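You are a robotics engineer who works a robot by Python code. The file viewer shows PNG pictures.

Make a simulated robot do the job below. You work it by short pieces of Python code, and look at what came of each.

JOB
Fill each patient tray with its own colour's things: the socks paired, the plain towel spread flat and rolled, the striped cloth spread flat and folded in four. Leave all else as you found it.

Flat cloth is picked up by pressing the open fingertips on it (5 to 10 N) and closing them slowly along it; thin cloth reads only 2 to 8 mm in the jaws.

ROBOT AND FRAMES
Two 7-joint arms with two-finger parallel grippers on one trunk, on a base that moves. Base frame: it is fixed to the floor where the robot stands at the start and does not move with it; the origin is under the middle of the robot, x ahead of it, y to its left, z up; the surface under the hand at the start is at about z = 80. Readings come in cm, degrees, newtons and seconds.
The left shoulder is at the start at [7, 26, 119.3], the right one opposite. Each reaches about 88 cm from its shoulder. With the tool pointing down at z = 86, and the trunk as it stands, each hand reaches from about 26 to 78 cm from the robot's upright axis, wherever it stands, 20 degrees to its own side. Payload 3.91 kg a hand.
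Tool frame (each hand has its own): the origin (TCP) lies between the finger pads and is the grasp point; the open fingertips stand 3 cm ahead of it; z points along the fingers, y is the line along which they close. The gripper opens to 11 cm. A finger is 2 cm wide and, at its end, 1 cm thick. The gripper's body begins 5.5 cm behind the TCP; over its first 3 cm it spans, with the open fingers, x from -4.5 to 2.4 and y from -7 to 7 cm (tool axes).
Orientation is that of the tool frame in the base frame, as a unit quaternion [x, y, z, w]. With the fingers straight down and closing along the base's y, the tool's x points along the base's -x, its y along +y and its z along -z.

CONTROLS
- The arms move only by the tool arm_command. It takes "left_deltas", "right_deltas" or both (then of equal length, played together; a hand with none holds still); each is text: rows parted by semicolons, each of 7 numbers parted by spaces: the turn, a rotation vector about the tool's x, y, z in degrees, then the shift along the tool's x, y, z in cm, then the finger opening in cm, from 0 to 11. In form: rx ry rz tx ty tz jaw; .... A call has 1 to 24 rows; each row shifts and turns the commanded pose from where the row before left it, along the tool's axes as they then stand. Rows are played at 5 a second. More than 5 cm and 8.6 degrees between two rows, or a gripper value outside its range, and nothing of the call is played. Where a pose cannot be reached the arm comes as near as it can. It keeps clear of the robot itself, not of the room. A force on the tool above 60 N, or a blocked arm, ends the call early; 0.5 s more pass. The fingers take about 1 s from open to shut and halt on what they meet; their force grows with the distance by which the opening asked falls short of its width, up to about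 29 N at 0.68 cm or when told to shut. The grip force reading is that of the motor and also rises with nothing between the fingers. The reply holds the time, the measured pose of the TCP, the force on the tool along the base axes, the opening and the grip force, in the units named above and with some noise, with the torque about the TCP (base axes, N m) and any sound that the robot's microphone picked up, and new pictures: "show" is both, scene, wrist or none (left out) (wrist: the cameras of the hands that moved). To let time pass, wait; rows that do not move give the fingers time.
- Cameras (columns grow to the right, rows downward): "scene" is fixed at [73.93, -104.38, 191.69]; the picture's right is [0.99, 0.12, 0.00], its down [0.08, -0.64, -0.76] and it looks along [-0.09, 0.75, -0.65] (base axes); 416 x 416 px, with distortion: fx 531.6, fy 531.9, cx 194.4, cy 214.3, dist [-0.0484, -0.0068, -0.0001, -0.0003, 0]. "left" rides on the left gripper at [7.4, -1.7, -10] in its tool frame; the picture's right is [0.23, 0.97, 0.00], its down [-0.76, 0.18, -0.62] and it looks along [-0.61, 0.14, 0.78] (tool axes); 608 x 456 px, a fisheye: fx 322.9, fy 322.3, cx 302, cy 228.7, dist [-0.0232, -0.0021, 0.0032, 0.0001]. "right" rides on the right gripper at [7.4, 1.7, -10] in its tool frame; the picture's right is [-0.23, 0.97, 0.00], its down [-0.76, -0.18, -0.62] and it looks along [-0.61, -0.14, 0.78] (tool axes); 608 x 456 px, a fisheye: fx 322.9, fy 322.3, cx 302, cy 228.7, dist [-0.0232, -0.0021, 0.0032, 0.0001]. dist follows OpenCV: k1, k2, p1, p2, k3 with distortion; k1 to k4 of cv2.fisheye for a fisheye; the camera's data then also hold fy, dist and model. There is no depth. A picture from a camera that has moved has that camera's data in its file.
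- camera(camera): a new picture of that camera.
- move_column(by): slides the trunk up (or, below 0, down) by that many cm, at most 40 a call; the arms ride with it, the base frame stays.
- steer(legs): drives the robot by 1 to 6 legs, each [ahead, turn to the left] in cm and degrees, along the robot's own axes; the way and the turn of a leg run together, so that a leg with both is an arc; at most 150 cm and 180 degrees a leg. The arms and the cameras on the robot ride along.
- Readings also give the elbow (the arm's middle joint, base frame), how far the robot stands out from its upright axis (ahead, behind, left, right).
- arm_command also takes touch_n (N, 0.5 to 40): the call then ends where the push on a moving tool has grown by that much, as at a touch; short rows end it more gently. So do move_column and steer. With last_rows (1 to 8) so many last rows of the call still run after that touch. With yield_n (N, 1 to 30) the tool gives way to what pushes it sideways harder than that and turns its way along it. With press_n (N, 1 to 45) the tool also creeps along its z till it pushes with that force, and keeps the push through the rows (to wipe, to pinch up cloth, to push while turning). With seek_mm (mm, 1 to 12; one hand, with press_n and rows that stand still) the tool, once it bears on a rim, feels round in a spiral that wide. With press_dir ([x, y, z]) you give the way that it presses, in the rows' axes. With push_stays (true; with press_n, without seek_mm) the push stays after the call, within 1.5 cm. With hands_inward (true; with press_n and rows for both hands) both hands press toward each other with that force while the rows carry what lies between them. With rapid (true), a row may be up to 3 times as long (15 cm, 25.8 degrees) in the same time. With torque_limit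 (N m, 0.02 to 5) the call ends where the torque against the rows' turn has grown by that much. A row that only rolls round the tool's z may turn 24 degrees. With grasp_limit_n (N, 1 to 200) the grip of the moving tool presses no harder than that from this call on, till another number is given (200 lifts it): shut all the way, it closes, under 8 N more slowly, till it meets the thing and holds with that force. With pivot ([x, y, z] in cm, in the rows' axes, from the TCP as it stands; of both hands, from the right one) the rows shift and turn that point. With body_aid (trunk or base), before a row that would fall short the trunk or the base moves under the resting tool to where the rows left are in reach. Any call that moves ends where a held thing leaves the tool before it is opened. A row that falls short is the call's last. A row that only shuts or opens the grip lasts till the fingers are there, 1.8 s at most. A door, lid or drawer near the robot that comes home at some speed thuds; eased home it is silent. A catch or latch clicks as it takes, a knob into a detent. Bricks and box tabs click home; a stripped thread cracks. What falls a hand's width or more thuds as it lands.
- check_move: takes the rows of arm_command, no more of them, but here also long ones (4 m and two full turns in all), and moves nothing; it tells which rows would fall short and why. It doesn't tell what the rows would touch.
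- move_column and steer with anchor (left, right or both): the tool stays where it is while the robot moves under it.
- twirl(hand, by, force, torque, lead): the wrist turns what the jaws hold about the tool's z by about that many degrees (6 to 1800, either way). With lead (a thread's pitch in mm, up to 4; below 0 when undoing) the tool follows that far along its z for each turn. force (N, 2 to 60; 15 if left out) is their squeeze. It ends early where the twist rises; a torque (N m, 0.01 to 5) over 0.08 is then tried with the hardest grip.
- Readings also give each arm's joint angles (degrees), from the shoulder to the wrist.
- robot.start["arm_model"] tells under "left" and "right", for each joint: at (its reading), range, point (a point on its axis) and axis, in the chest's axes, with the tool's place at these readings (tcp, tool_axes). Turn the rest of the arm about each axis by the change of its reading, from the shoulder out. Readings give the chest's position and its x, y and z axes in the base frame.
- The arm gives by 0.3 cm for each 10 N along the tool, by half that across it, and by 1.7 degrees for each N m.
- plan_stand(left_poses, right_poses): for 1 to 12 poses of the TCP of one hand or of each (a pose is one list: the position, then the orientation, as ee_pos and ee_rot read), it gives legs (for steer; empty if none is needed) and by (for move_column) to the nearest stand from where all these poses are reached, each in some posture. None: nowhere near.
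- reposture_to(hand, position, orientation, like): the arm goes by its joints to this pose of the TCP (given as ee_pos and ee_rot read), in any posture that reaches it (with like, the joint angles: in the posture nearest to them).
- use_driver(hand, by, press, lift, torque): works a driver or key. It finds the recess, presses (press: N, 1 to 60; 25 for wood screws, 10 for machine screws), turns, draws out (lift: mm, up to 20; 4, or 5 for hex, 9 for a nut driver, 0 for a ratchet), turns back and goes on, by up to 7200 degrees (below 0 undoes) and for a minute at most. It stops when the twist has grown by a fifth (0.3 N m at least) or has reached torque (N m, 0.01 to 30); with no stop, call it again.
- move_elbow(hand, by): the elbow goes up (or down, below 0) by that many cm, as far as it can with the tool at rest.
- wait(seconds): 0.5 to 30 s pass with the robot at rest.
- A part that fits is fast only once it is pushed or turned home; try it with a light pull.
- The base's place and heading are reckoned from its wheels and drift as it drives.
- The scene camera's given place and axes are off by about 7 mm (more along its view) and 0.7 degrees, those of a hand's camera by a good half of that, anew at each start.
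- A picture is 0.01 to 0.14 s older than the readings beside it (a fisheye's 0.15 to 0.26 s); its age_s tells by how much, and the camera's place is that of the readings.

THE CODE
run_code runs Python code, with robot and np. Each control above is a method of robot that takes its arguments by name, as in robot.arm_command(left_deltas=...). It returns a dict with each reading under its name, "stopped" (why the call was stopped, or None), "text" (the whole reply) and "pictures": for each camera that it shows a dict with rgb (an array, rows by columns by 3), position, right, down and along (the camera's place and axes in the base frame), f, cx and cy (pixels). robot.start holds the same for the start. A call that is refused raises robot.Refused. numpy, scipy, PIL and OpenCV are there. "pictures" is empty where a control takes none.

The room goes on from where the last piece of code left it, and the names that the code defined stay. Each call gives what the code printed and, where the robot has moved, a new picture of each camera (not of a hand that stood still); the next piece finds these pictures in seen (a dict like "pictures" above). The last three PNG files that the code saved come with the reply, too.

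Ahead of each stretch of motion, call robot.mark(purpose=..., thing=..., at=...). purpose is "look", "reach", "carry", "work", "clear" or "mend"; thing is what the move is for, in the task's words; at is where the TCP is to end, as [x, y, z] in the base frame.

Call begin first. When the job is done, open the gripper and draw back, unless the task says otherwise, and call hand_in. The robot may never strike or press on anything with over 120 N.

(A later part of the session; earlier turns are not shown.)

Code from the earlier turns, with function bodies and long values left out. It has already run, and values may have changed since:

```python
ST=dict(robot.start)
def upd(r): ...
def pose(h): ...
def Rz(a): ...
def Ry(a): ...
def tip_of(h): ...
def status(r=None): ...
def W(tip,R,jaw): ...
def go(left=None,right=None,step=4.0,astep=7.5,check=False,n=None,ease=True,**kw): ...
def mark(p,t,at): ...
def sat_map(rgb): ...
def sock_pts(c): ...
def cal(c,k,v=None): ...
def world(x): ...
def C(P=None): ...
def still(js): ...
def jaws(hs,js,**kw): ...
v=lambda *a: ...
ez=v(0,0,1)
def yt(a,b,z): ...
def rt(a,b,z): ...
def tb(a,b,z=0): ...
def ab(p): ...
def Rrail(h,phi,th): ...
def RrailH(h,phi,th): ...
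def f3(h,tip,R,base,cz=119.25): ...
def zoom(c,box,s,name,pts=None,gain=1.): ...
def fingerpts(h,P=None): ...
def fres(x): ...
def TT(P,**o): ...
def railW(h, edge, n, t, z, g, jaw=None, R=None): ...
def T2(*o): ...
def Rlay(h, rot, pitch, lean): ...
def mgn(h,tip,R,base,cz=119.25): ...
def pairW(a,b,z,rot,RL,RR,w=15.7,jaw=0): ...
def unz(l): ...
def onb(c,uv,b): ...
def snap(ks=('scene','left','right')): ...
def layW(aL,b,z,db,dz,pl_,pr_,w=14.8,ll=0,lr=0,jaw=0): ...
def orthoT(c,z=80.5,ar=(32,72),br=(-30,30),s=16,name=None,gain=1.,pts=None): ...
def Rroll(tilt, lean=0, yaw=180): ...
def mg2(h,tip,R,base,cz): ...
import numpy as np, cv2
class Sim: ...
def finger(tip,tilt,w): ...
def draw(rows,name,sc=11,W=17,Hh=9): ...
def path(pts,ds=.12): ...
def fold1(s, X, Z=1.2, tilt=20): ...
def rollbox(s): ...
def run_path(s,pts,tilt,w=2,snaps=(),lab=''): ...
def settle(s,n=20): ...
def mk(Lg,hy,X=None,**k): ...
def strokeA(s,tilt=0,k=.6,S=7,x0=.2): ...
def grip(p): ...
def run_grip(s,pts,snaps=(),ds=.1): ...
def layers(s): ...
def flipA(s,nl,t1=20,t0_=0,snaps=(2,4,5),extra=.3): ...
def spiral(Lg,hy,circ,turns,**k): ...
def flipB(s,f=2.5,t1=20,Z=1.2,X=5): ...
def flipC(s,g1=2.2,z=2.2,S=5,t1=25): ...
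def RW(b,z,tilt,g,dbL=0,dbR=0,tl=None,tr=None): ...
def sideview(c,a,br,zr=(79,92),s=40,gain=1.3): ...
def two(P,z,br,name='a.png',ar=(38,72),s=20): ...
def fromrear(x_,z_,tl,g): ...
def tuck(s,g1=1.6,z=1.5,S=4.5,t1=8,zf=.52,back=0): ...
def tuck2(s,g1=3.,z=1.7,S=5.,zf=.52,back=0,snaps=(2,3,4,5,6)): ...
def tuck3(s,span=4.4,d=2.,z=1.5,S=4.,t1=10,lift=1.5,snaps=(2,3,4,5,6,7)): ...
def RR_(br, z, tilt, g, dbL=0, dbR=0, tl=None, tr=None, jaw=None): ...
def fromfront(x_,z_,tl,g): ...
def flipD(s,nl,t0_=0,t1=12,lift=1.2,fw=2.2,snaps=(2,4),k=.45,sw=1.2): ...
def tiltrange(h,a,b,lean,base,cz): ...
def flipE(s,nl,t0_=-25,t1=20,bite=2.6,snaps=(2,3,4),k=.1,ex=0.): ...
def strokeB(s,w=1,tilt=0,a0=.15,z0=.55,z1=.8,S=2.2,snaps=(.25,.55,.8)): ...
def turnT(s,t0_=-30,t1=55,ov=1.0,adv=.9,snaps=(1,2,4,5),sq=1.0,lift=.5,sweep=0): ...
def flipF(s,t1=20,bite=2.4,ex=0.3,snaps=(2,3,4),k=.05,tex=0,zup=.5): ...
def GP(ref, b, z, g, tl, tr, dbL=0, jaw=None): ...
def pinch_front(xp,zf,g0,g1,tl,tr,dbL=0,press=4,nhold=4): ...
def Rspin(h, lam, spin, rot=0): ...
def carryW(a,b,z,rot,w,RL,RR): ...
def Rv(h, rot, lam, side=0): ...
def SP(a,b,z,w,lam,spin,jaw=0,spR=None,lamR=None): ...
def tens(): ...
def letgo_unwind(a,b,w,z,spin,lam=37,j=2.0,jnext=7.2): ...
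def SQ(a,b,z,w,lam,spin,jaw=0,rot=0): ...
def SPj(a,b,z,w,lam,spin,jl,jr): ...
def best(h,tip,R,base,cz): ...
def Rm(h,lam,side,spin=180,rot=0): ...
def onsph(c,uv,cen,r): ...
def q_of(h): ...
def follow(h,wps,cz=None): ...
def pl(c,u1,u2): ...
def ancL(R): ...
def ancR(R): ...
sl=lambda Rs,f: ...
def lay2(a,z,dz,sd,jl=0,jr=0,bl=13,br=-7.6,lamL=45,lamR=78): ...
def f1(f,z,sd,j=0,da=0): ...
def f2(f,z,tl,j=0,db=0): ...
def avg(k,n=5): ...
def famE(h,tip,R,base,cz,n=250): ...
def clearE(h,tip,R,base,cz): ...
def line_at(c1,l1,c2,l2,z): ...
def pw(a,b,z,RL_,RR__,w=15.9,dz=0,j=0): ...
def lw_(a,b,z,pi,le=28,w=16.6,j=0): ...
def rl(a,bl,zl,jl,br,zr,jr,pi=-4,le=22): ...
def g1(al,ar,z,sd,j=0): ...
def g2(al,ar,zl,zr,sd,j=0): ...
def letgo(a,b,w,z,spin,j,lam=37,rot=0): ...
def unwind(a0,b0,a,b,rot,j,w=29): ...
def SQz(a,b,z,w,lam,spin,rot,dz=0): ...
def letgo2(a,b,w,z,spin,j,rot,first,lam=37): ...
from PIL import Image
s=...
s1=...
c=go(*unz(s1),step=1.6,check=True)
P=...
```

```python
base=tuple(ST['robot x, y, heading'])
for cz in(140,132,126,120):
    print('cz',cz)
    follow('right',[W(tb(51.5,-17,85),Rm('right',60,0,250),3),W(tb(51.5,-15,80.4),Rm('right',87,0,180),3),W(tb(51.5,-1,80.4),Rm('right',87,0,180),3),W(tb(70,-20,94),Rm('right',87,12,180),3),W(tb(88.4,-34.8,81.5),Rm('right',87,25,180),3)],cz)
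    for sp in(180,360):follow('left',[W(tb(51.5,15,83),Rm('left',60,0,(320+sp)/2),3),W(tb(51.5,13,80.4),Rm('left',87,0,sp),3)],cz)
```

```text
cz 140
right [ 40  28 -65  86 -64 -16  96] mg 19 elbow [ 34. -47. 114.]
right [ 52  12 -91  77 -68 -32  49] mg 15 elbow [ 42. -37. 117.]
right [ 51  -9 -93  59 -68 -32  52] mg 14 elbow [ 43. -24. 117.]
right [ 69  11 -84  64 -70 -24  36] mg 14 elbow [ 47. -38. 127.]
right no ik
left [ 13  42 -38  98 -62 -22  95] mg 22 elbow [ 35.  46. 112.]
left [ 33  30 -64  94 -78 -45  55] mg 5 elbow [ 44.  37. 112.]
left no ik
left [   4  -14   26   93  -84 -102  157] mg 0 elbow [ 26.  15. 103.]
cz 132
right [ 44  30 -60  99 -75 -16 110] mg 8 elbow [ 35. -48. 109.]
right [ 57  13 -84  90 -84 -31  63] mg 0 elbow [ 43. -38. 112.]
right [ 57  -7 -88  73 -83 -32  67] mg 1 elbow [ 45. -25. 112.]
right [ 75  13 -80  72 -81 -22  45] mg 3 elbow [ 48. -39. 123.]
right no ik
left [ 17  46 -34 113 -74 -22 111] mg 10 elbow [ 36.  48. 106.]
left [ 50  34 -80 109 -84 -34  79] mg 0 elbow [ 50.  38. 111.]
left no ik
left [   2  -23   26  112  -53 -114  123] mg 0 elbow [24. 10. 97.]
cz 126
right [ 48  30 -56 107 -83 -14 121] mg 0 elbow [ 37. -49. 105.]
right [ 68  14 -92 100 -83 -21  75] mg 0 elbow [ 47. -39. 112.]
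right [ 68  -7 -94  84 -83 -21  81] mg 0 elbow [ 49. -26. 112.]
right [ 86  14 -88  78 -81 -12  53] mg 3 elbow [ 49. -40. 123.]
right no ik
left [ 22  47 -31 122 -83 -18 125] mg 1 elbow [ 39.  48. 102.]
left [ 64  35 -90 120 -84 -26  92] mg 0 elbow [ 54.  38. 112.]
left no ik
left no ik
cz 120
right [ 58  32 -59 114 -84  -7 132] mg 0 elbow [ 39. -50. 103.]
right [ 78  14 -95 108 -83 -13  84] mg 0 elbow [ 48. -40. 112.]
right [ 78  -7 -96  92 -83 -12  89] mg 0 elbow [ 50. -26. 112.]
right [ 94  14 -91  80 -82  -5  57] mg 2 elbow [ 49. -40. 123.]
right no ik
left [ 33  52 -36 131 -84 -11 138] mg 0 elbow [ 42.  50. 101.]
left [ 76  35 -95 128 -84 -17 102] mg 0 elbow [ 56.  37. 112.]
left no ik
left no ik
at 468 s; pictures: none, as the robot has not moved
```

```python
for bs in(base,(base[0],base[1],0.),(base[0],base[1],3.6),(14,0,0.),(16,0,3.6)):
  for cz in(134,127,120,114):
    print(bs,cz,[ (le,lam,(lambda r:None if r is None else (r[0],r[2]))(best('right',tb(88.4,-34.8,81.5),Rm('right',lam,le,180),bs,cz))) for le,lam in((15,90),(25,90),(35,90))])
```

```text
(10.68, -0.04, -5.8) 134 [(15, 90, None), (25, 90, None), (35, 90, None)]
(10.68, -0.04, -5.8) 127 [(15, 90, None), (25, 90, None), (35, 90, (20, [46.0, -32.0, 109.0]))]
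(10.68, -0.04, -5.8) 120 [(15, 90, None), (25, 90, (18, [49.0, -31.0, 107.0])), (35, 90, (33, [49.0, -37.0, 113.0]))]
(10.68, -0.04, -5.8) 114 [(15, 90, None), (25, 90, (24, [49.0, -34.0, 102.0])), (35, 90, (37, [49.0, -40.0, 110.0]))]
(10.68, -0.04, 0.0) 134 [(15, 90, None), (25, 90, None), (35, 90, None)]
(10.68, -0.04, 0.0) 127 [(15, 90, None), (25, 90, (22, [49.0, -31.0, 109.0])), (35, 90, (35, [50.0, -38.0, 116.0]))]
(10.68, -0.04, 0.0) 120 [(15, 90, None), (25, 90, (31, [49.0, -35.0, 103.0])), (35, 90, (40, [50.0, -42.0, 111.0]))]
(10.68, -0.04, 0.0) 114 [(15, 90, (26, [52.0, -32.0, 102.0])), (25, 90, (32, [50.0, -35.0, 99.0])), (35, 90, (39, [50.0, -43.0, 112.0]))]
(10.68, -0.04, 3.6) 134 [(15, 90, None), (25, 90, None), (35, 90, (26, [47.0, -32.0, 110.0]))]
(10.68, -0.04, 3.6) 127 [(15, 90, None), (25, 90, (31, [49.0, -34.0, 107.0])), (35, 90, (43, [51.0, -41.0, 115.0]))]
(10.68, -0.04, 3.6) 120 [(15, 90, (29, [52.0, -31.0, 104.0])), (25, 90, (36, [54.0, -38.0, 115.0])), (35, 90, (40, [50.0, -44.0, 111.0]))]
(10.68, -0.04, 3.6) 114 [(15, 90, (27, [53.0, -34.0, 103.0])), (25, 90, (34, [50.0, -35.0, 97.0])), (35, 90, (39, [51.0, -45.0, 112.0]))]
(14, 0, 0.0) 134 [(15, 90, None), (25, 90, (22, [50.0, -30.0, 113.0])), (35, 90, (35, [52.0, -39.0, 118.0]))]
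(14, 0, 0.0) 127 [(15, 90, (24, [52.0, -32.0, 109.0])), (25, 90, (35, [54.0, -38.0, 118.0])), (35, 90, (48, [51.0, -44.0, 114.0]))]
(14, 0, 0.0) 120 [(15, 90, (30, [53.0, -35.0, 105.0])), (25, 90, (36, [54.0, -41.0, 116.0])), (35, 90, (40, [52.0, -45.0, 114.0]))]
(14, 0, 0.0) 114 [(15, 90, (31, [54.0, -35.0, 101.0])), (25, 90, (30, [54.0, -42.0, 114.0])), (35, 90, (38, [52.0, -46.0, 112.0]))]
(16, 0, 3.6) 134 [(15, 90, (27, [53.0, -31.0, 111.0])), (25, 90, (39, [51.0, -38.0, 110.0])), (35, 90, (51, [52.0, -44.0, 116.0]))]
(16, 0, 3.6) 127 [(15, 90, (34, [53.0, -35.0, 105.0])), (25, 90, (38, [56.0, -43.0, 119.0])), (35, 90, (48, [53.0, -47.0, 115.0]))]
(16, 0, 3.6) 120 [(15, 90, (27, [59.0, -40.0, 117.0])), (25, 90, (35, [56.0, -45.0, 117.0])), (35, 90, (41, [54.0, -48.0, 115.0]))]
(16, 0, 3.6) 114 [(15, 90, (22, [58.0, -41.0, 115.0])), (25, 90, (30, [56.0, -46.0, 115.0])), (35, 90, (37, [54.0, -49.0, 113.0]))]
at 468 s; pictures: none, as the robot has not moved
```

```python
wl=[W(tb(52.3,16.3,86.5),Rm('left',55,0,255),3.5),W(tb(51.8,17,83.8),Rm('left',74,0,195),1.6),W(tb(51.8,15.8,80.7),Rm('left',78,0,180),1.4)]
wr=[W(tb(52.3,-18.6,86.3),Rm('right',58,0,255),4.5),W(tb(51.5,-18.5,83.5),Rm('right',80,0,195),3.6),W(tb(51.4,-17,80.5),Rm('right',85,0,180),3.5)]
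wl2=[W(tb(51.8,11.8,80.7),Rm('left',78,0,180),1.4)];wr2=[W(tb(51.4,-14.7,80.5),Rm('right',85,0,180),3.5)]
follow('left',wl+wl2);follow('right',wr+wr2)
c=go(wl+wl2,wr+wr2,astep=14,rapid=True,check=True);print(c['text'][:300])
if 'every row' in c['text']:
    mark('reach','red plain towel',wl[-1][0]);go(wl,wr,astep=17,step=2.5,rapid=True);status()
    mark('work','red plain towel',wl2[-1][0]);go(wl2,wr2,step=.8);status()
    P=snap();zoom(P['scene'],(125,195,215,315),8,'a.png')
```

```text
left [ 12  45 -32 101 -64 -15 100] mg 19 elbow [ 34.  48. 113.]
left [ 23  43 -49 103 -70 -33  56] mg 13 elbow [ 39.  45. 114.]
left [ 25  39 -54  97 -68 -38  39] mg 15 elbow [ 40.  43. 113.]
left [ 27  33 -56  95 -70 -41  43] mg 13 elbow [ 41.  39. 111.]
right [ 40  30 -63  85 -66 -13  99] mg 18 elbow [ 33. -48. 115.]
right [ 51  22 -83  86 -69 -28  59] mg 15 elbow [ 39. -43. 117.]
right [ 51  16 -89  79 -67 -31  45] mg 17 elbow [ 41. -40. 117.]
right [ 51  13 -89  78 -67 -32  47] mg 16 elbow [ 41. -38. 116.]
13 rows; every row is in reach
every row is in reach
left tip [50.63 19.1  80.72] gap 1.44 F [-1.1, -1.0, 0.5] gripF 0.0 q [24.5, 37.7, -53.5, 96.8, -69.0, -39.0, 39.5]
right tip [ 52.34 -13.68  80.51] gap 3.54 F [0.5, -0.1, -0.2] gripF 0.1 q [50.0, 16.7, -87.1, 79.7, -67.4, -32.2, 44.3]
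t 470.9 stopped None base [10.68, -0.04, -5.8] chest z 140.16
left tip [50.97 15.21 80.62] gap 1.44 F [-1.1, -0.6, 0.2] gripF 0.0 q [26.4, 32.5, -54.9, 94.8, -70.8, -41.8, 42.7]
right tip [ 52.29 -11.43  80.55] gap 3.54 F [0.3, -0.3, 0.2] gripF 0.1 q [49.9, 13.7, -87.1, 78.1, -68.2, -32.8, 45.7]
t 472.6 stopped None base [10.68, -0.04, -5.8] chest z 140.16
at 473 s; pictures: scene, right, left, a.png
```

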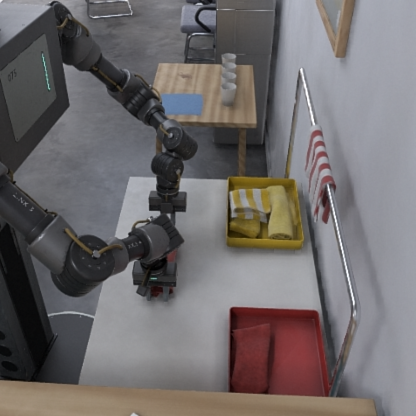

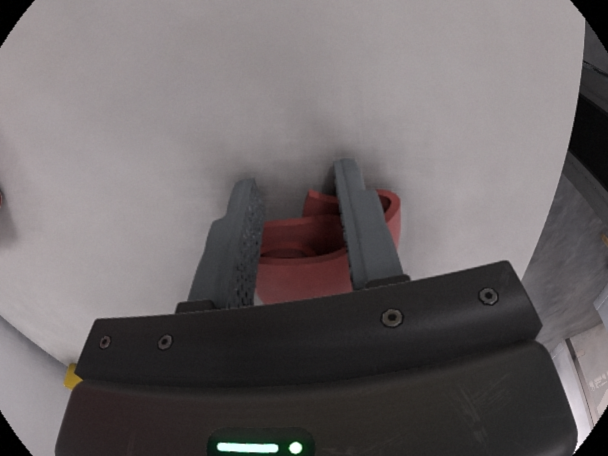

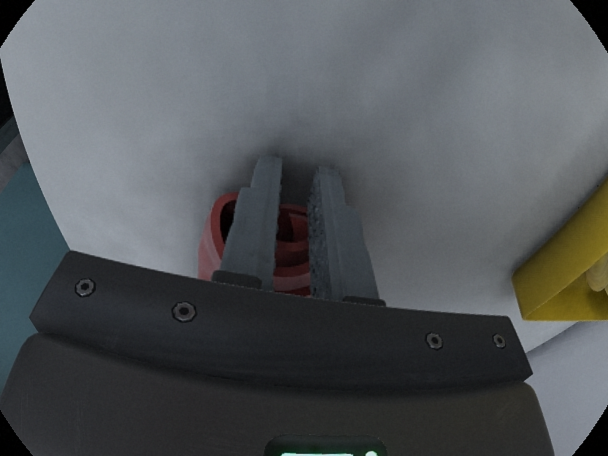

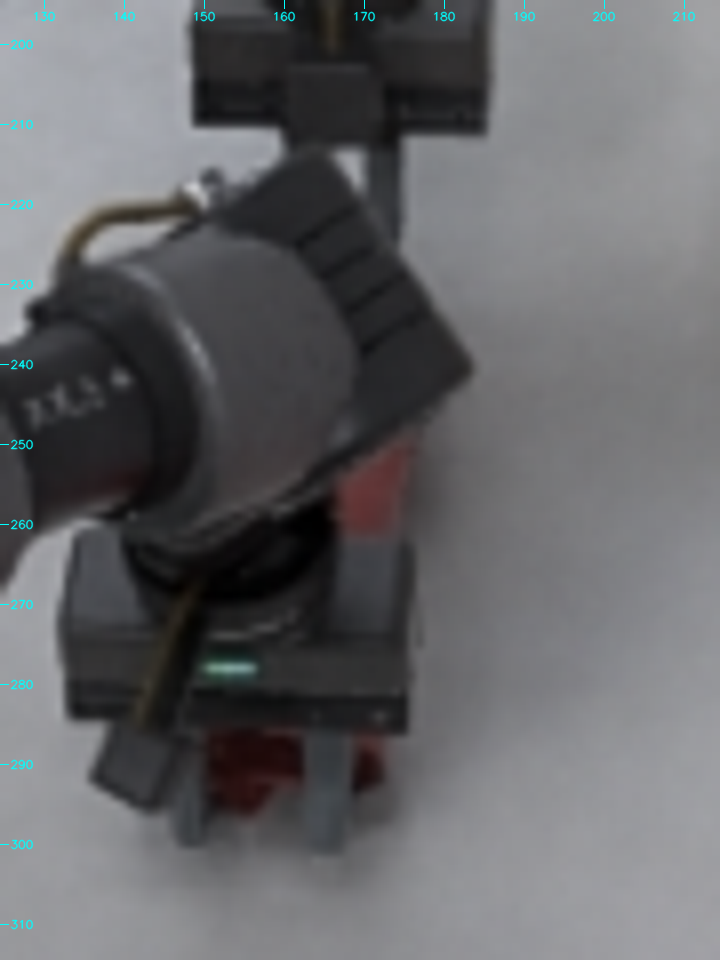

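```python
P={k:avg(k,4) for k in('left','right')}
zoom(P['left'],(190,140,390,310),5,'a.png',gain=1.6)
zoom(P['right'],(200,140,420,320),5,'b.png',gain=1.3)
print(ab(P['left']['position']),ab(P['right']['position']))
```

```text
[50.39 21.61 91.06] [ 49.51 -23.34  92.44]
at 473 s; pictures: a.png, b.png
```

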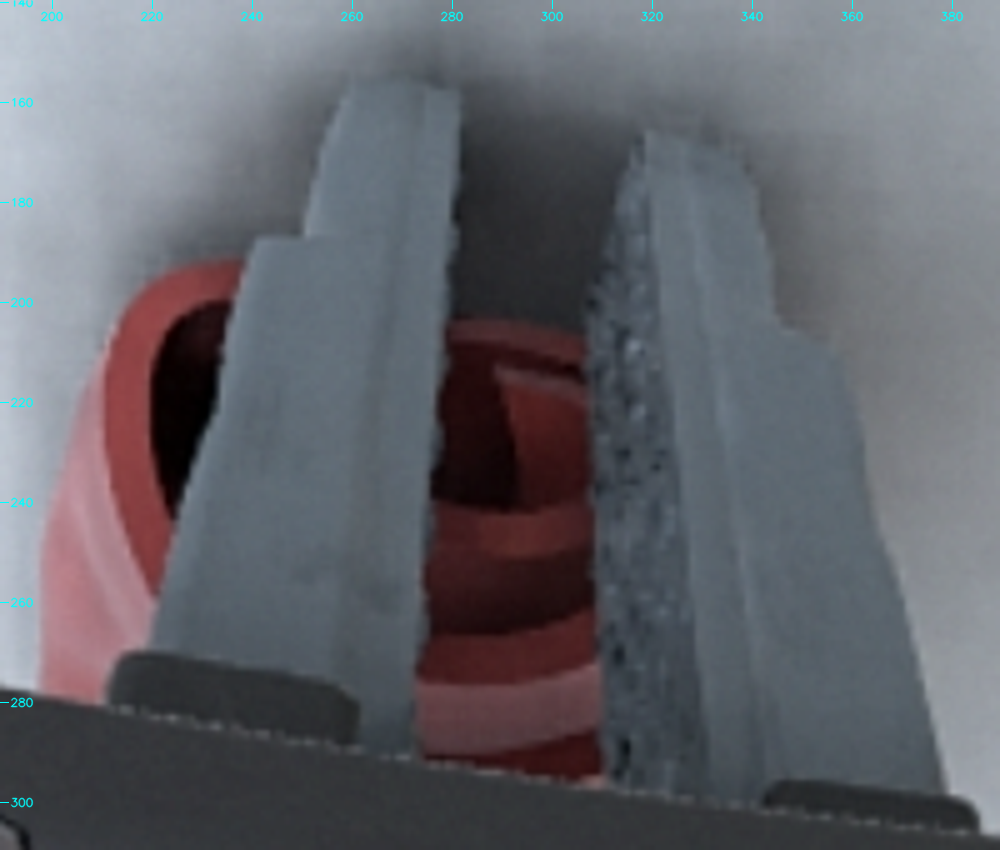

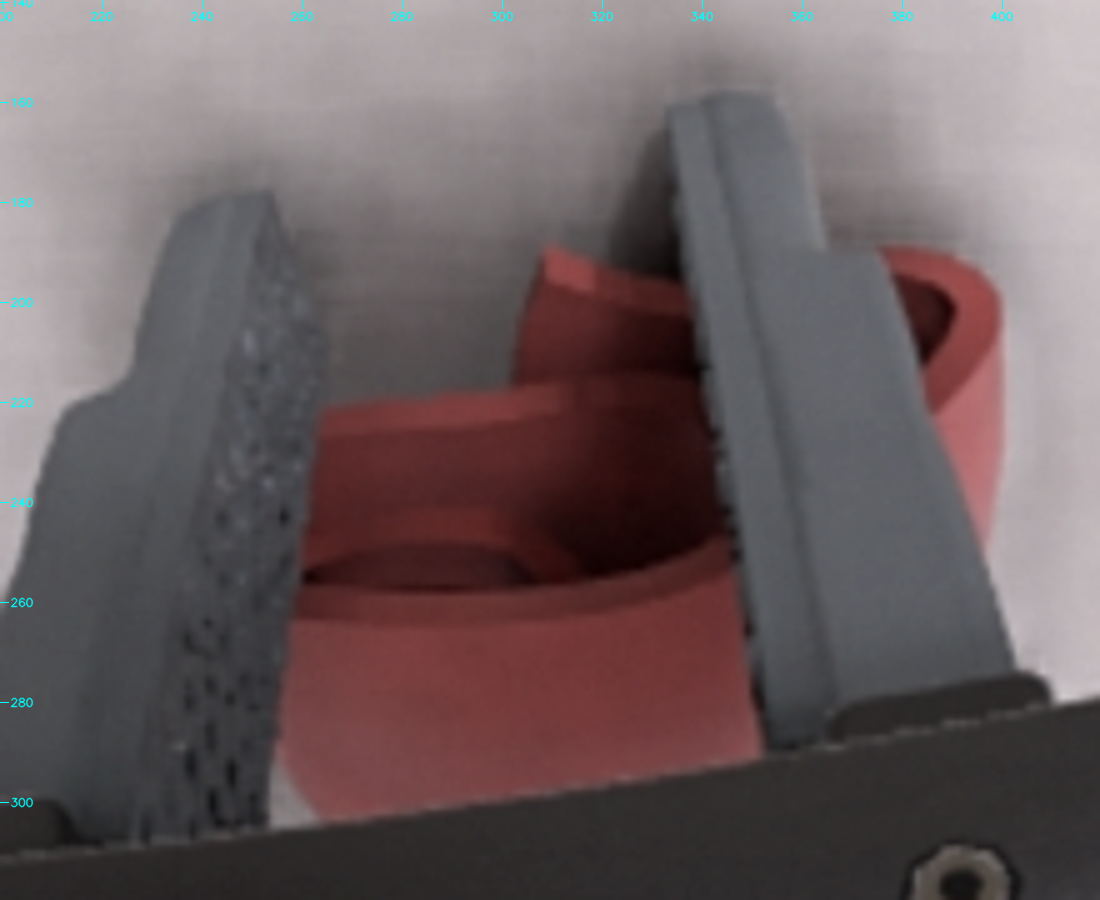

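```python
for hd in(0,2,3.6):
  for cz in(120,124,128):
    bs=(base[0],base[1],hd)
    o=[best('right',tb(88.4,-34.8,81.5),Rm('right',90,20,180),bs,cz),best('right',tb(90,-34.8,86),Rm('right',90,20,180),bs,cz)]
    for h,e in(('left',(89,5.6)),('right',(89,-17.5))):
        w=railW(h,e,1.5,1.8,112.6,5);o.append(best(h,w[0]+w[1][:,2]*3,w[1],bs,cz))
    print(hd,cz,[None if r is None else (r[0],r[2]) for r in o])
print(o)
```

```text
0 120 [(27, [50.0, -32.0, 104.0]), (25, [52.0, -31.0, 108.0]), (42, [55.0, 37.0, 119.0]), (45, [50.0, -44.0, 120.0])]
0 124 [(15, [51.0, -31.0, 110.0]), (8, [52.0, -31.0, 114.0]), (51, [55.0, 38.0, 123.0]), (51, [50.0, -45.0, 123.0])]
0 128 [None, None, (51, [55.0, 38.0, 125.0]), (51, [50.0, -45.0, 125.0])]
2 120 [(29, [51.0, -34.0, 105.0]), (28, [52.0, -32.0, 105.0]), (42, [55.0, 36.0, 119.0]), (49, [50.0, -45.0, 122.0])]
2 124 [(27, [50.0, -31.0, 107.0]), (24, [52.0, -32.0, 110.0]), (47, [54.0, 37.0, 123.0]), (54, [50.0, -45.0, 124.0])]
2 128 [None, None, (48, [54.0, 37.0, 125.0]), (54, [50.0, -45.0, 126.0])]
3.6 120 [(33, [51.0, -34.0, 104.0]), (29, [52.0, -31.0, 104.0]), (42, [54.0, 36.0, 119.0]), (50, [51.0, -45.0, 122.0])]
3.6 124 [(30, [50.0, -33.0, 106.0]), (30, [52.0, -32.0, 108.0]), (45, [54.0, 37.0, 122.0]), (55, [50.0, -46.0, 124.0])]
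3.6 128 [(17, [51.0, -31.0, 111.0]), (18, [52.0, -31.0, 113.0]), (45, [54.0, 37.0, 125.0]), (56, [50.0, -46.0, 126.0])]
[(17, [59, 6, 6, 20, -1, -59, -98], [51.0, -31.0, 111.0]), (18, [62, 6, 5, 21, -4, -63, -94], [52.0, -31.0, 113.0]), (45, [84, 23, -85, 79, -27, -22, -86], [54.0, 37.0, 125.0]), (56, [87, 34, -90, 83, -23, -13, -86], [50.0, -46.0, 126.0])]
at 473 s; pictures: none, as the robot has not moved
```

```python
def preim(w,dth,dz=0):
    b0=np.array([*ST['robot x, y, heading'][:2],0.]);Rr=Rz(-dth)
    return (Rr@(w[0]-b0)+b0-ez*dz,Rr@w[1],w[2])
hov=preim(W(tb(51.4,-1.3,88),Rm('right',87,4,180),9.6),9.4)
print(ab(hov[0]))
wr=[W(tb(51.4,-15.5,82.2),Rm('right',85,0,180),3.8),W(tb(51.2,-14.8,86.6),Rm('right',86,1,180),6),hov]
wl=[W(tb(51.8,12.9,82.2),Rm('left',78,0,180),1.5),W(tb(52,13.6,87),Rm('left',72,0,168),2.5),W(tb(54,13.8,93),Rm('left',62,0,140),4)]
follow('right',wr);follow('left',wl)
c=go(wl,wr,astep=14,rapid=True,check=True);print(c['text'][:300])
if 'every row' in c['text']:
    mark('clear','red plain towel',hov[0]);go(wl,wr,astep=10,step=3,rapid=True);status()
    mark('reach','red plain towel',tb(51.4,-1.3,91));upd(robot.steer(legs=[[0,9.4]]));status();print(ab(tip_of('right')),ab(tip_of('left')))
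    P=snap();two(P,83,(-22,18),'b.png',ar=(40,68),s=16)
```

```text
[50.53 -8.07 90.99]
right [ 51  14 -86  81 -71 -33  48] mg 12 elbow [ 41. -39. 117.]
right [ 54  14 -84  89 -80 -34  59] mg 4 elbow [ 42. -39. 118.]
right [ 55   4 -87  88 -84 -38  79] mg 0 elbow [ 44. -32. 119.]
left [ 27  35 -54  98 -74 -40  45] mg 10 elbow [ 41.  40. 112.]
left [ 28  41 -51 107 -75 -33  37] mg 9 elbow [ 41.  44. 114.]
left [ 30  48 -47 112 -71 -20   9] mg 13 elbow [ 41.  47. 118.]
5 rows; every row is in reach
every row is in reach
left tip [53.09 17.16 93.07] gap 3.83 F [-1.2, -1.5, -0.2] gripF 0.0 q [34.6, 49.2, -55.0, 112.7, -66.6, -18.7, 10.8]
right tip [51.26 -4.68 88.  ] gap 9.55 F [0.6, -0.4, 0.2] gripF 0.0 q [65.0, 3.4, -103.0, 91.0, -72.0, -29.0, 85.5]
t 474.6 stopped None base [10.68, -0.04, -5.8] chest z 140.06
left tip [49.73 23.95 93.05] gap 3.83 F [-1.0, -1.6, -0.2] gripF 0.1 q [34.6, 49.2, -54.9, 112.6, -66.6, -18.7, 10.9]
right tip [51.48  2.05 87.98] gap 9.55 F [0.9, -0.3, 0.3] gripF 0.0 q [64.9, 3.4, -103.0, 91.0, -72.2, -29.0, 85.6]
t 476.3 stopped None base [10.47, 0.44, 3.5] chest z 140.06
[51.5  -1.28 87.98] [51.17 20.69 93.05]
at 476 s; pictures: scene, right, left, b.png
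```

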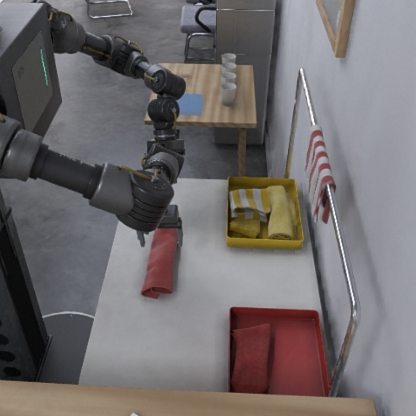

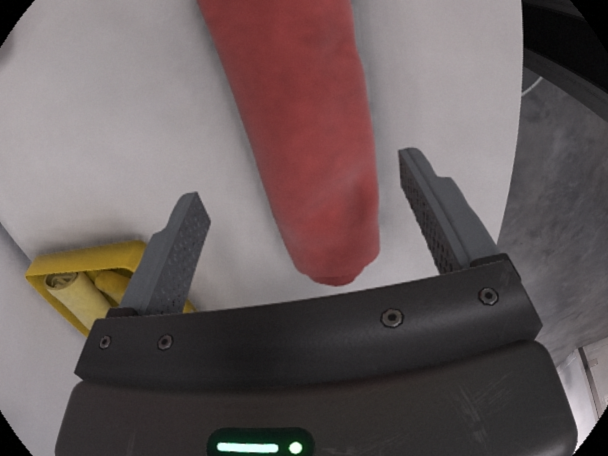

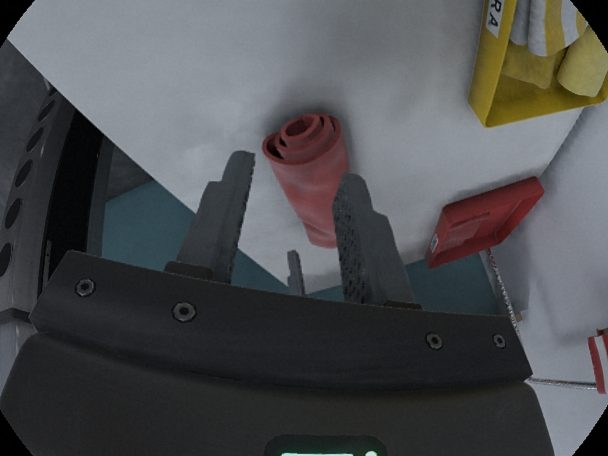

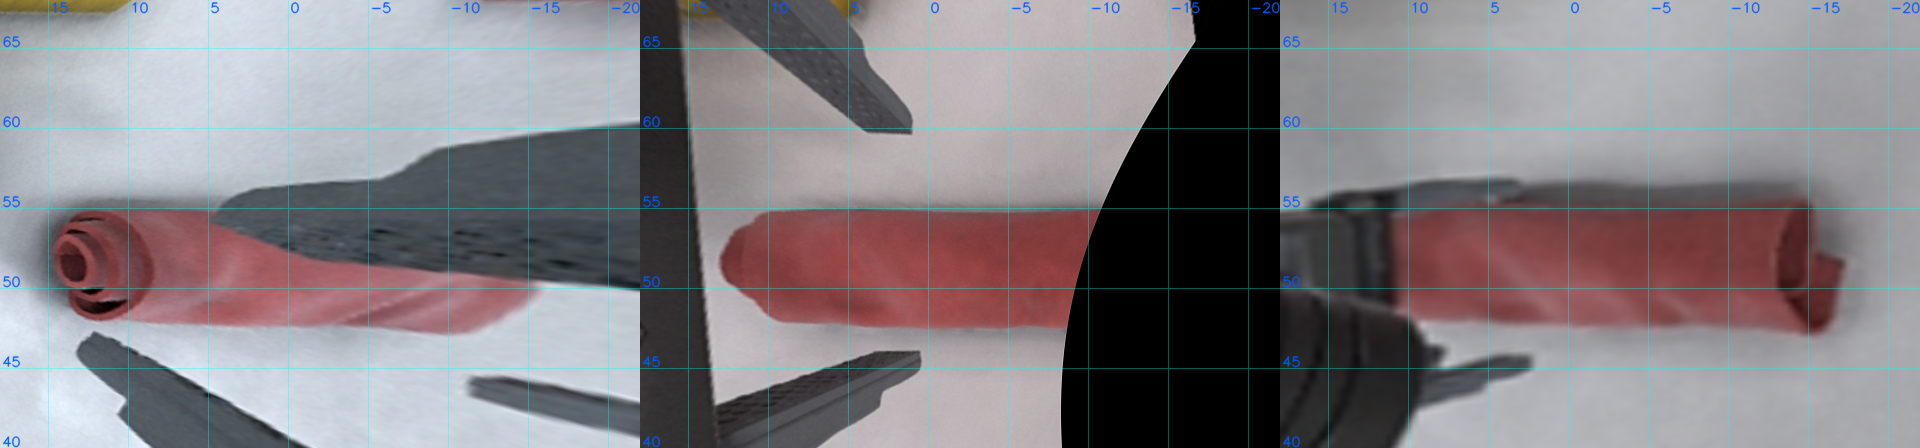

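```python
g=W(tb(51.3,-1.2,80.7),Rm('right',87,4,180),9.6)
mark('reach','red plain towel',g[0]);go(None,[g],step=2.6)
jaws(['right'],[7,4.5,2.1]);status()
```

```text
left tip [49.68 24.01 93.04] gap 3.83 F [-1.1, -1.5, -0.2] gripF 0.1 q [34.5, 49.2, -54.9, 112.6, -66.6, -18.7, 10.9]
right tip [51.18  2.21 80.83] gap 2.33 F [0.1, 0.8, 3.6] gripF 9.0 q [58.1, 2.3, -106.4, 79.2, -61.6, -30.9, 73.0]
t 482.1 stopped None base [10.47, 0.44, 3.5] chest z 140.06
at 482 s; pictures: scene, right
```

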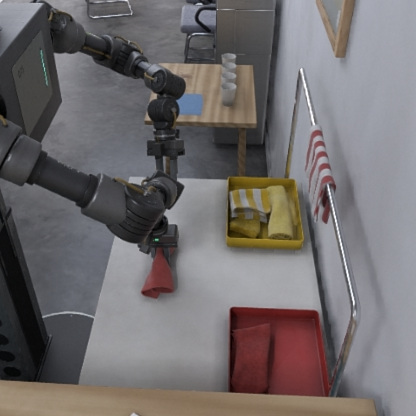

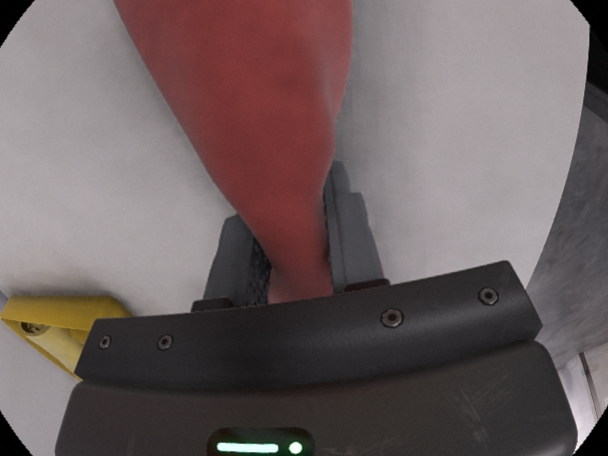

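```python
hl=railW('left',(89,5.6),-12,-6,112.6+16,5)
wr=[W(tb(51.8,-1.8,86),Rm('right',88,5,180),2.1),W(tb(59,-11,98),Rm('right',89,10,180),2.1),W(tb(76,-30.5,108),Rm('right',90,18,180),2.1)]
RLn=pose('left')[1]
wl=[W(tb(54,20,99),Rm('left',58,5,120),4),(pose('left')[0]*.42+hl[0]*.58,sl([Rm('left',58,5,120),hl[1]],.5),4.5),hl]
follow('right',wr);follow('left',wl)
c=go(wl,wr,check=True);print(c['text'][:400])
```

```text
right [  63    3 -103   87  -71  -31   82] mg 13 elbow [ 51. -26. 122.]
right [ 76  17 -96 103 -81 -25  85] mg 3 elbow [ 53. -35. 131.]
right [ 87  36 -92  81 -73 -15  43] mg 10 elbow [ 50. -46. 138.]
left [ 42  50 -54 114 -69 -10 -15] mg 14 elbow [ 37.  53. 122.]
left [ 60  41 -54 121 -76 -30 -29] mg 8 elbow [ 45.  49. 127.]
left [ 66  34 -47 114 -61 -39 -78] mg 23 elbow [ 48.  45. 129.]
18 rows; every row is in reach
every row is in reach
at 482 s; pictures: scene
```

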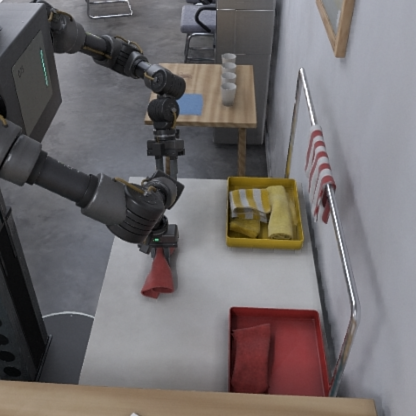

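```python
mark('carry','red plain towel',wr[-1][0]);r=go(wl,wr);status()
if not r['stopped']:
    mark('carry','red plain towel',wr[-1][0]-ez*16);upd(robot.move_column(by=124-ST['chest position'][2]));status();print(ab(tip_of('right')),ab(tip_of('left')))
    P={k:avg(k,3) for k in('scene','left','right')}
    Image.fromarray(np.hstack([orthoT(P['right'],84.1,(62,98),(-56,-12),20,gain=1.1),orthoT(P['scene'],84.1,(62,98),(-56,-12),20,gain=1.1)])).save('b.png')
```

```text
left tip [ 74.8   14.37 128.61] gap 5.04 F [0.0, -2.0, 0.2] gripF 0.0 q [70.2, 36.6, -53.9, 114.9, -56.2, -37.4, -76.2]
right tip [ 77.75 -25.57 108.01] gap 2.27 F [0.8, -0.4, -0.6] gripF 7.1 q [96.5, 35.3, -110.4, 85.4, -62.5, -7.2, 50.2]
t 486.2 stopped None base [10.47, 0.44, 3.5] chest z 139.95
left tip [ 74.83  14.38 112.69] gap 5.04 F [-0.2, -2.2, 0.6] gripF 0.0 q [70.2, 36.7, -54.2, 114.8, -55.6, -37.4, -76.5]
right tip [ 77.74 -25.6   92.16] gap 2.27 F [0.8, -0.2, -0.2] gripF 7.3 q [96.6, 35.2, -110.8, 85.4, -62.2, -7.2, 50.3]
t 489.1 stopped None base [10.47, 0.44, 3.5] chest z 124.15
[ 75.92 -30.56  92.16] [ 75.6    9.52 112.69]
at 490 s; pictures: scene, right, left, b.png
```

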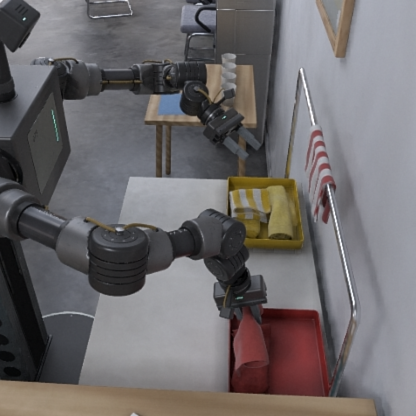

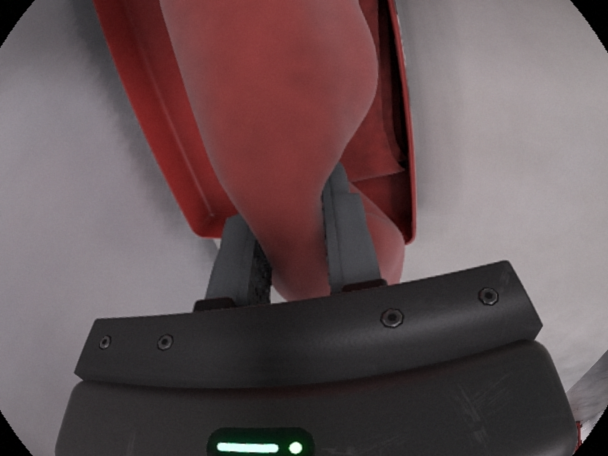

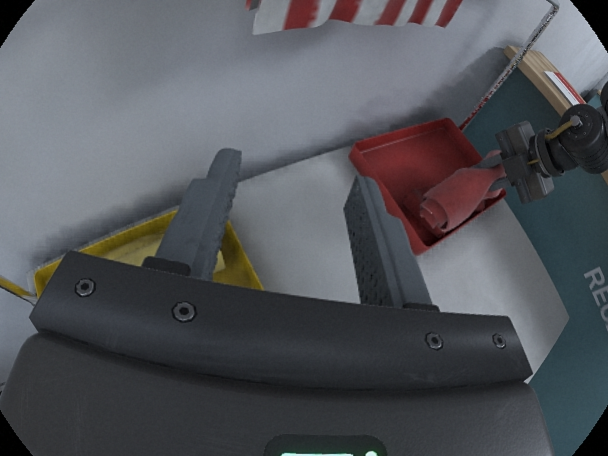

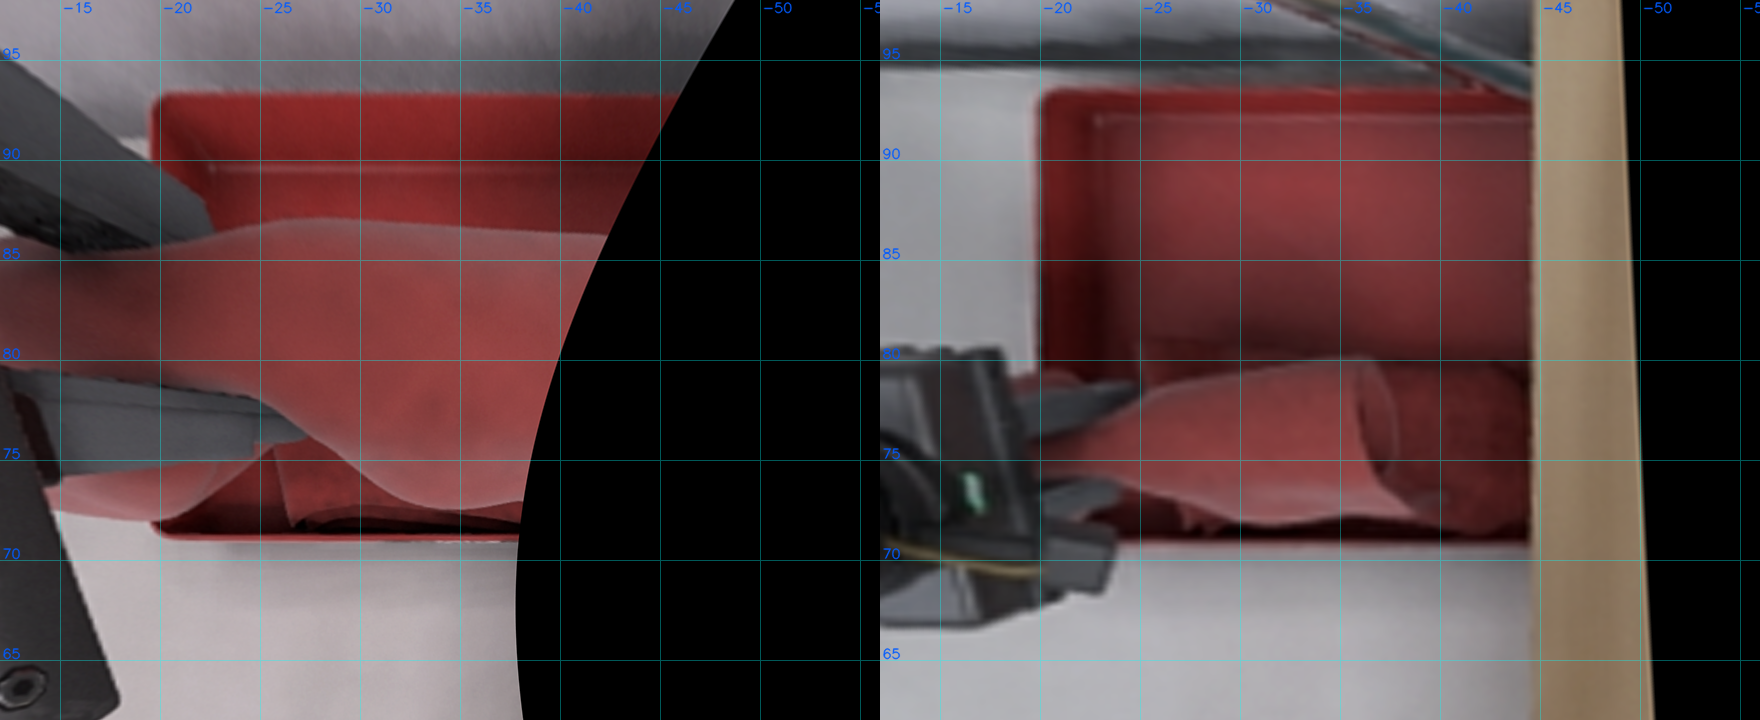

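```python
zoom(P['left'],(340,105,540,265),5,'a.png',gain=1.6)
zoom(P['scene'],(205,285,305,400),8,'b.png',gain=1.2)
orthoT(P['left'],84.1,(62,98),(-56,-12),20,name='c.png',gain=1.5);
```

```text
at 490 s; pictures: a.png, b.png, c.png
```

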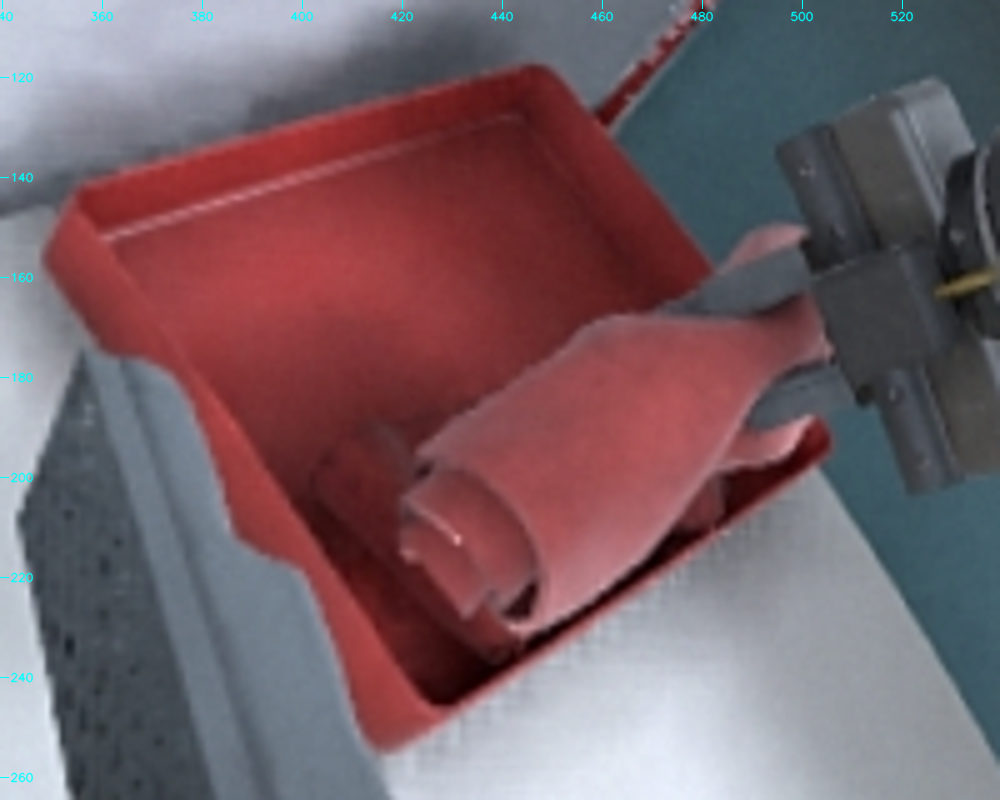

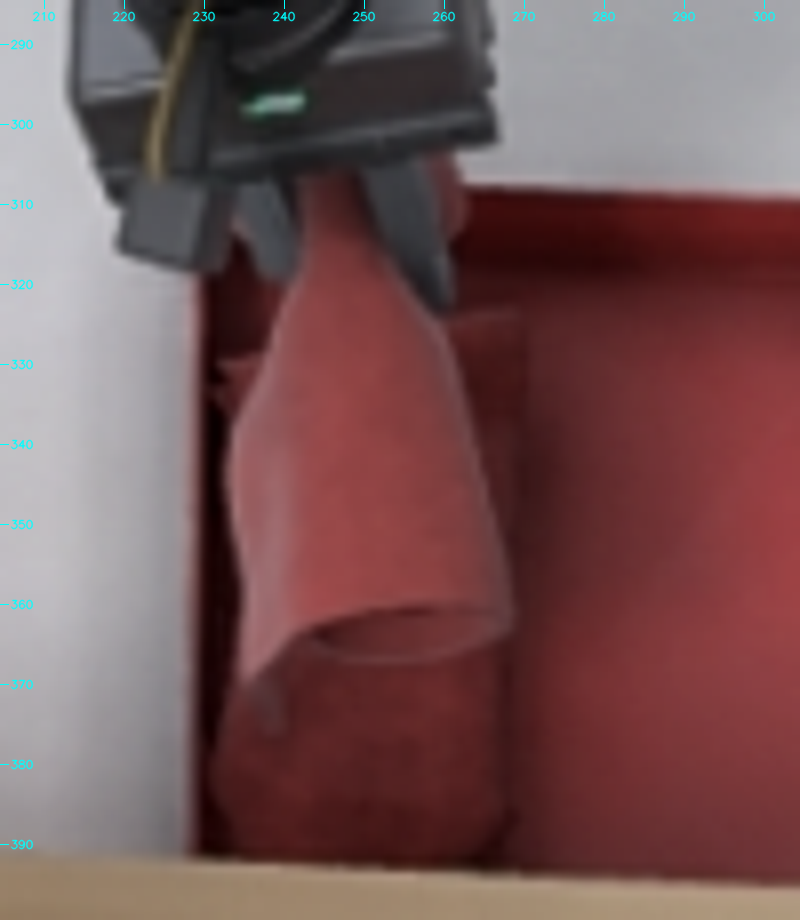

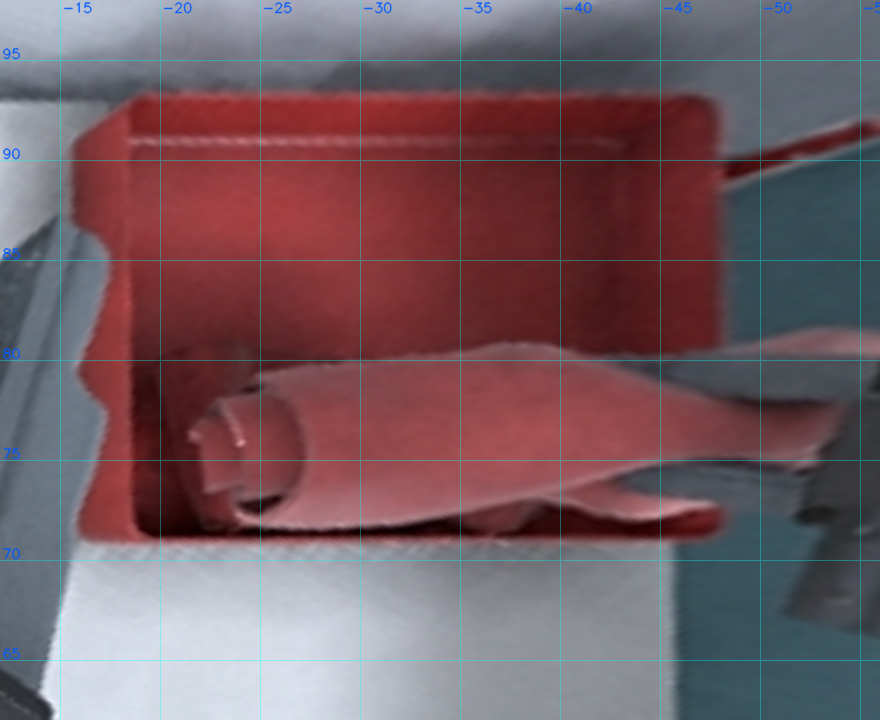

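```python
wr=[W(tb(85,-33.8,92.6),Rm('right',90,21,180),2.1),W(tb(89.5,-34.9,89.8),Rm('right',90,23,180),2.1),W(tb(89.4,-34.9,86.3),Rm('right',90,21,180),2.1),W(tb(87.9,-34.9,81.7),Rm('right',90,15,180),2.1)]
follow('right',wr)
c=go(None,wr,step=2.5,check=True);print(c['text'][:400])
if 'every row' in c['text']:
    mark('carry','red plain towel',wr[-1][0]);r=go(None,wr,step=2.5);status()
    P=snap();zoom(P['left'],(340,105,540,265),5,'a.png',gain=1.6);zoom(P['scene'],(225,285,345,400),8,'b.png',gain=1.2)
```

```text
right [  94   26 -113   56  -56    4   33] mg 27 elbow [ 52. -41. 125.]
right [  88   16 -118   30  -51   15   25] mg 27 elbow [ 54. -34. 121.]
right [  83    9 -131   15  -45   30   29] mg 13 elbow [ 55. -30. 117.]
right no ik
11 rows; right hand would fall short: row 10, 11 (row 10: joint 3 at its end (1 is at the shoulder); short by 0.3 cm and 1.0 degrees; another posture of the arm reaches the last pose; with body_aid the robot looks for a place from which the rows are in reach)
right hand would fall short: row 10, 11 (row 10: joint 3 at its end (1 is at the shoulder); short by 0.3 cm and 1.0 degrees; another posture of the arm reaches the last pose; with body_aid the robot looks for a place from which the rows are in reach)
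at 490 s; pictures: scene
```

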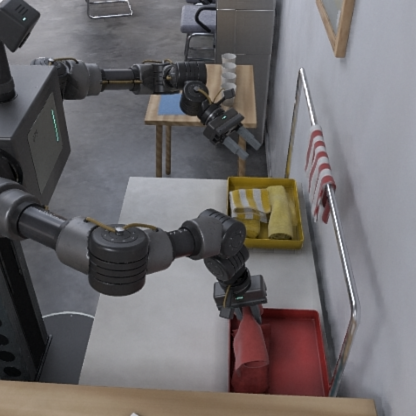

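```python
for le in(17,19,21,23):
    wr=[W(tb(85,-33.8,92.6),Rm('right',90,22,180),2.1),W(tb(89.5,-34.9,89.8),Rm('right',90,le+7,180),2.1),W(tb(89.4,-34.9,86.3),Rm('right',90,le+5,180),2.1),W(tb(87.9,-34.9,81.7),Rm('right',90,le,180),2.1)]
    c=go(None,wr,step=2.5,check=True);print(le,c['text'][:200])
    if 'every row' in c['text']:break
if 'every row' in c['text']:
    follow('right',wr)
    mark('carry','red plain towel',wr[-1][0]);r=go(None,wr,step=2.5);status()
    P=snap();zoom(P['left'],(340,105,540,265),5,'a.png',gain=1.6);zoom(P['scene'],(225,285,345,400),8,'b.png',gain=1.2)
```

```text
11 rows; every row is in reach
17 every row is in reach
right [  94   27 -113   57  -56    2   34] mg 28 elbow [ 52. -41. 125.]
right [  88   18 -116   34  -50   12   26] mg 30 elbow [ 54. -36. 122.]
right [  83   11 -124   19  -47   23   25] mg 16 elbow [ 55. -31. 118.]
right no ik
left tip [ 74.87  14.39 112.64] gap 5.04 F [0.0, -1.9, 0.3] gripF 0.1 q [70.1, 36.7, -54.3, 114.8, -55.5, -37.5, -76.6]
right tip [ 89.98 -29.17  81.66] gap 2.27 F [0.9, -0.1, 0.5] gripF 7.2 q [78.6, 7.8, -143.8, 13.9, -36.4, 37.6, 40.6]
t 492.6 stopped None base [10.47, 0.44, 3.5] chest z 124.2
at 493 s; pictures: scene, right, a.png, b.png
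```

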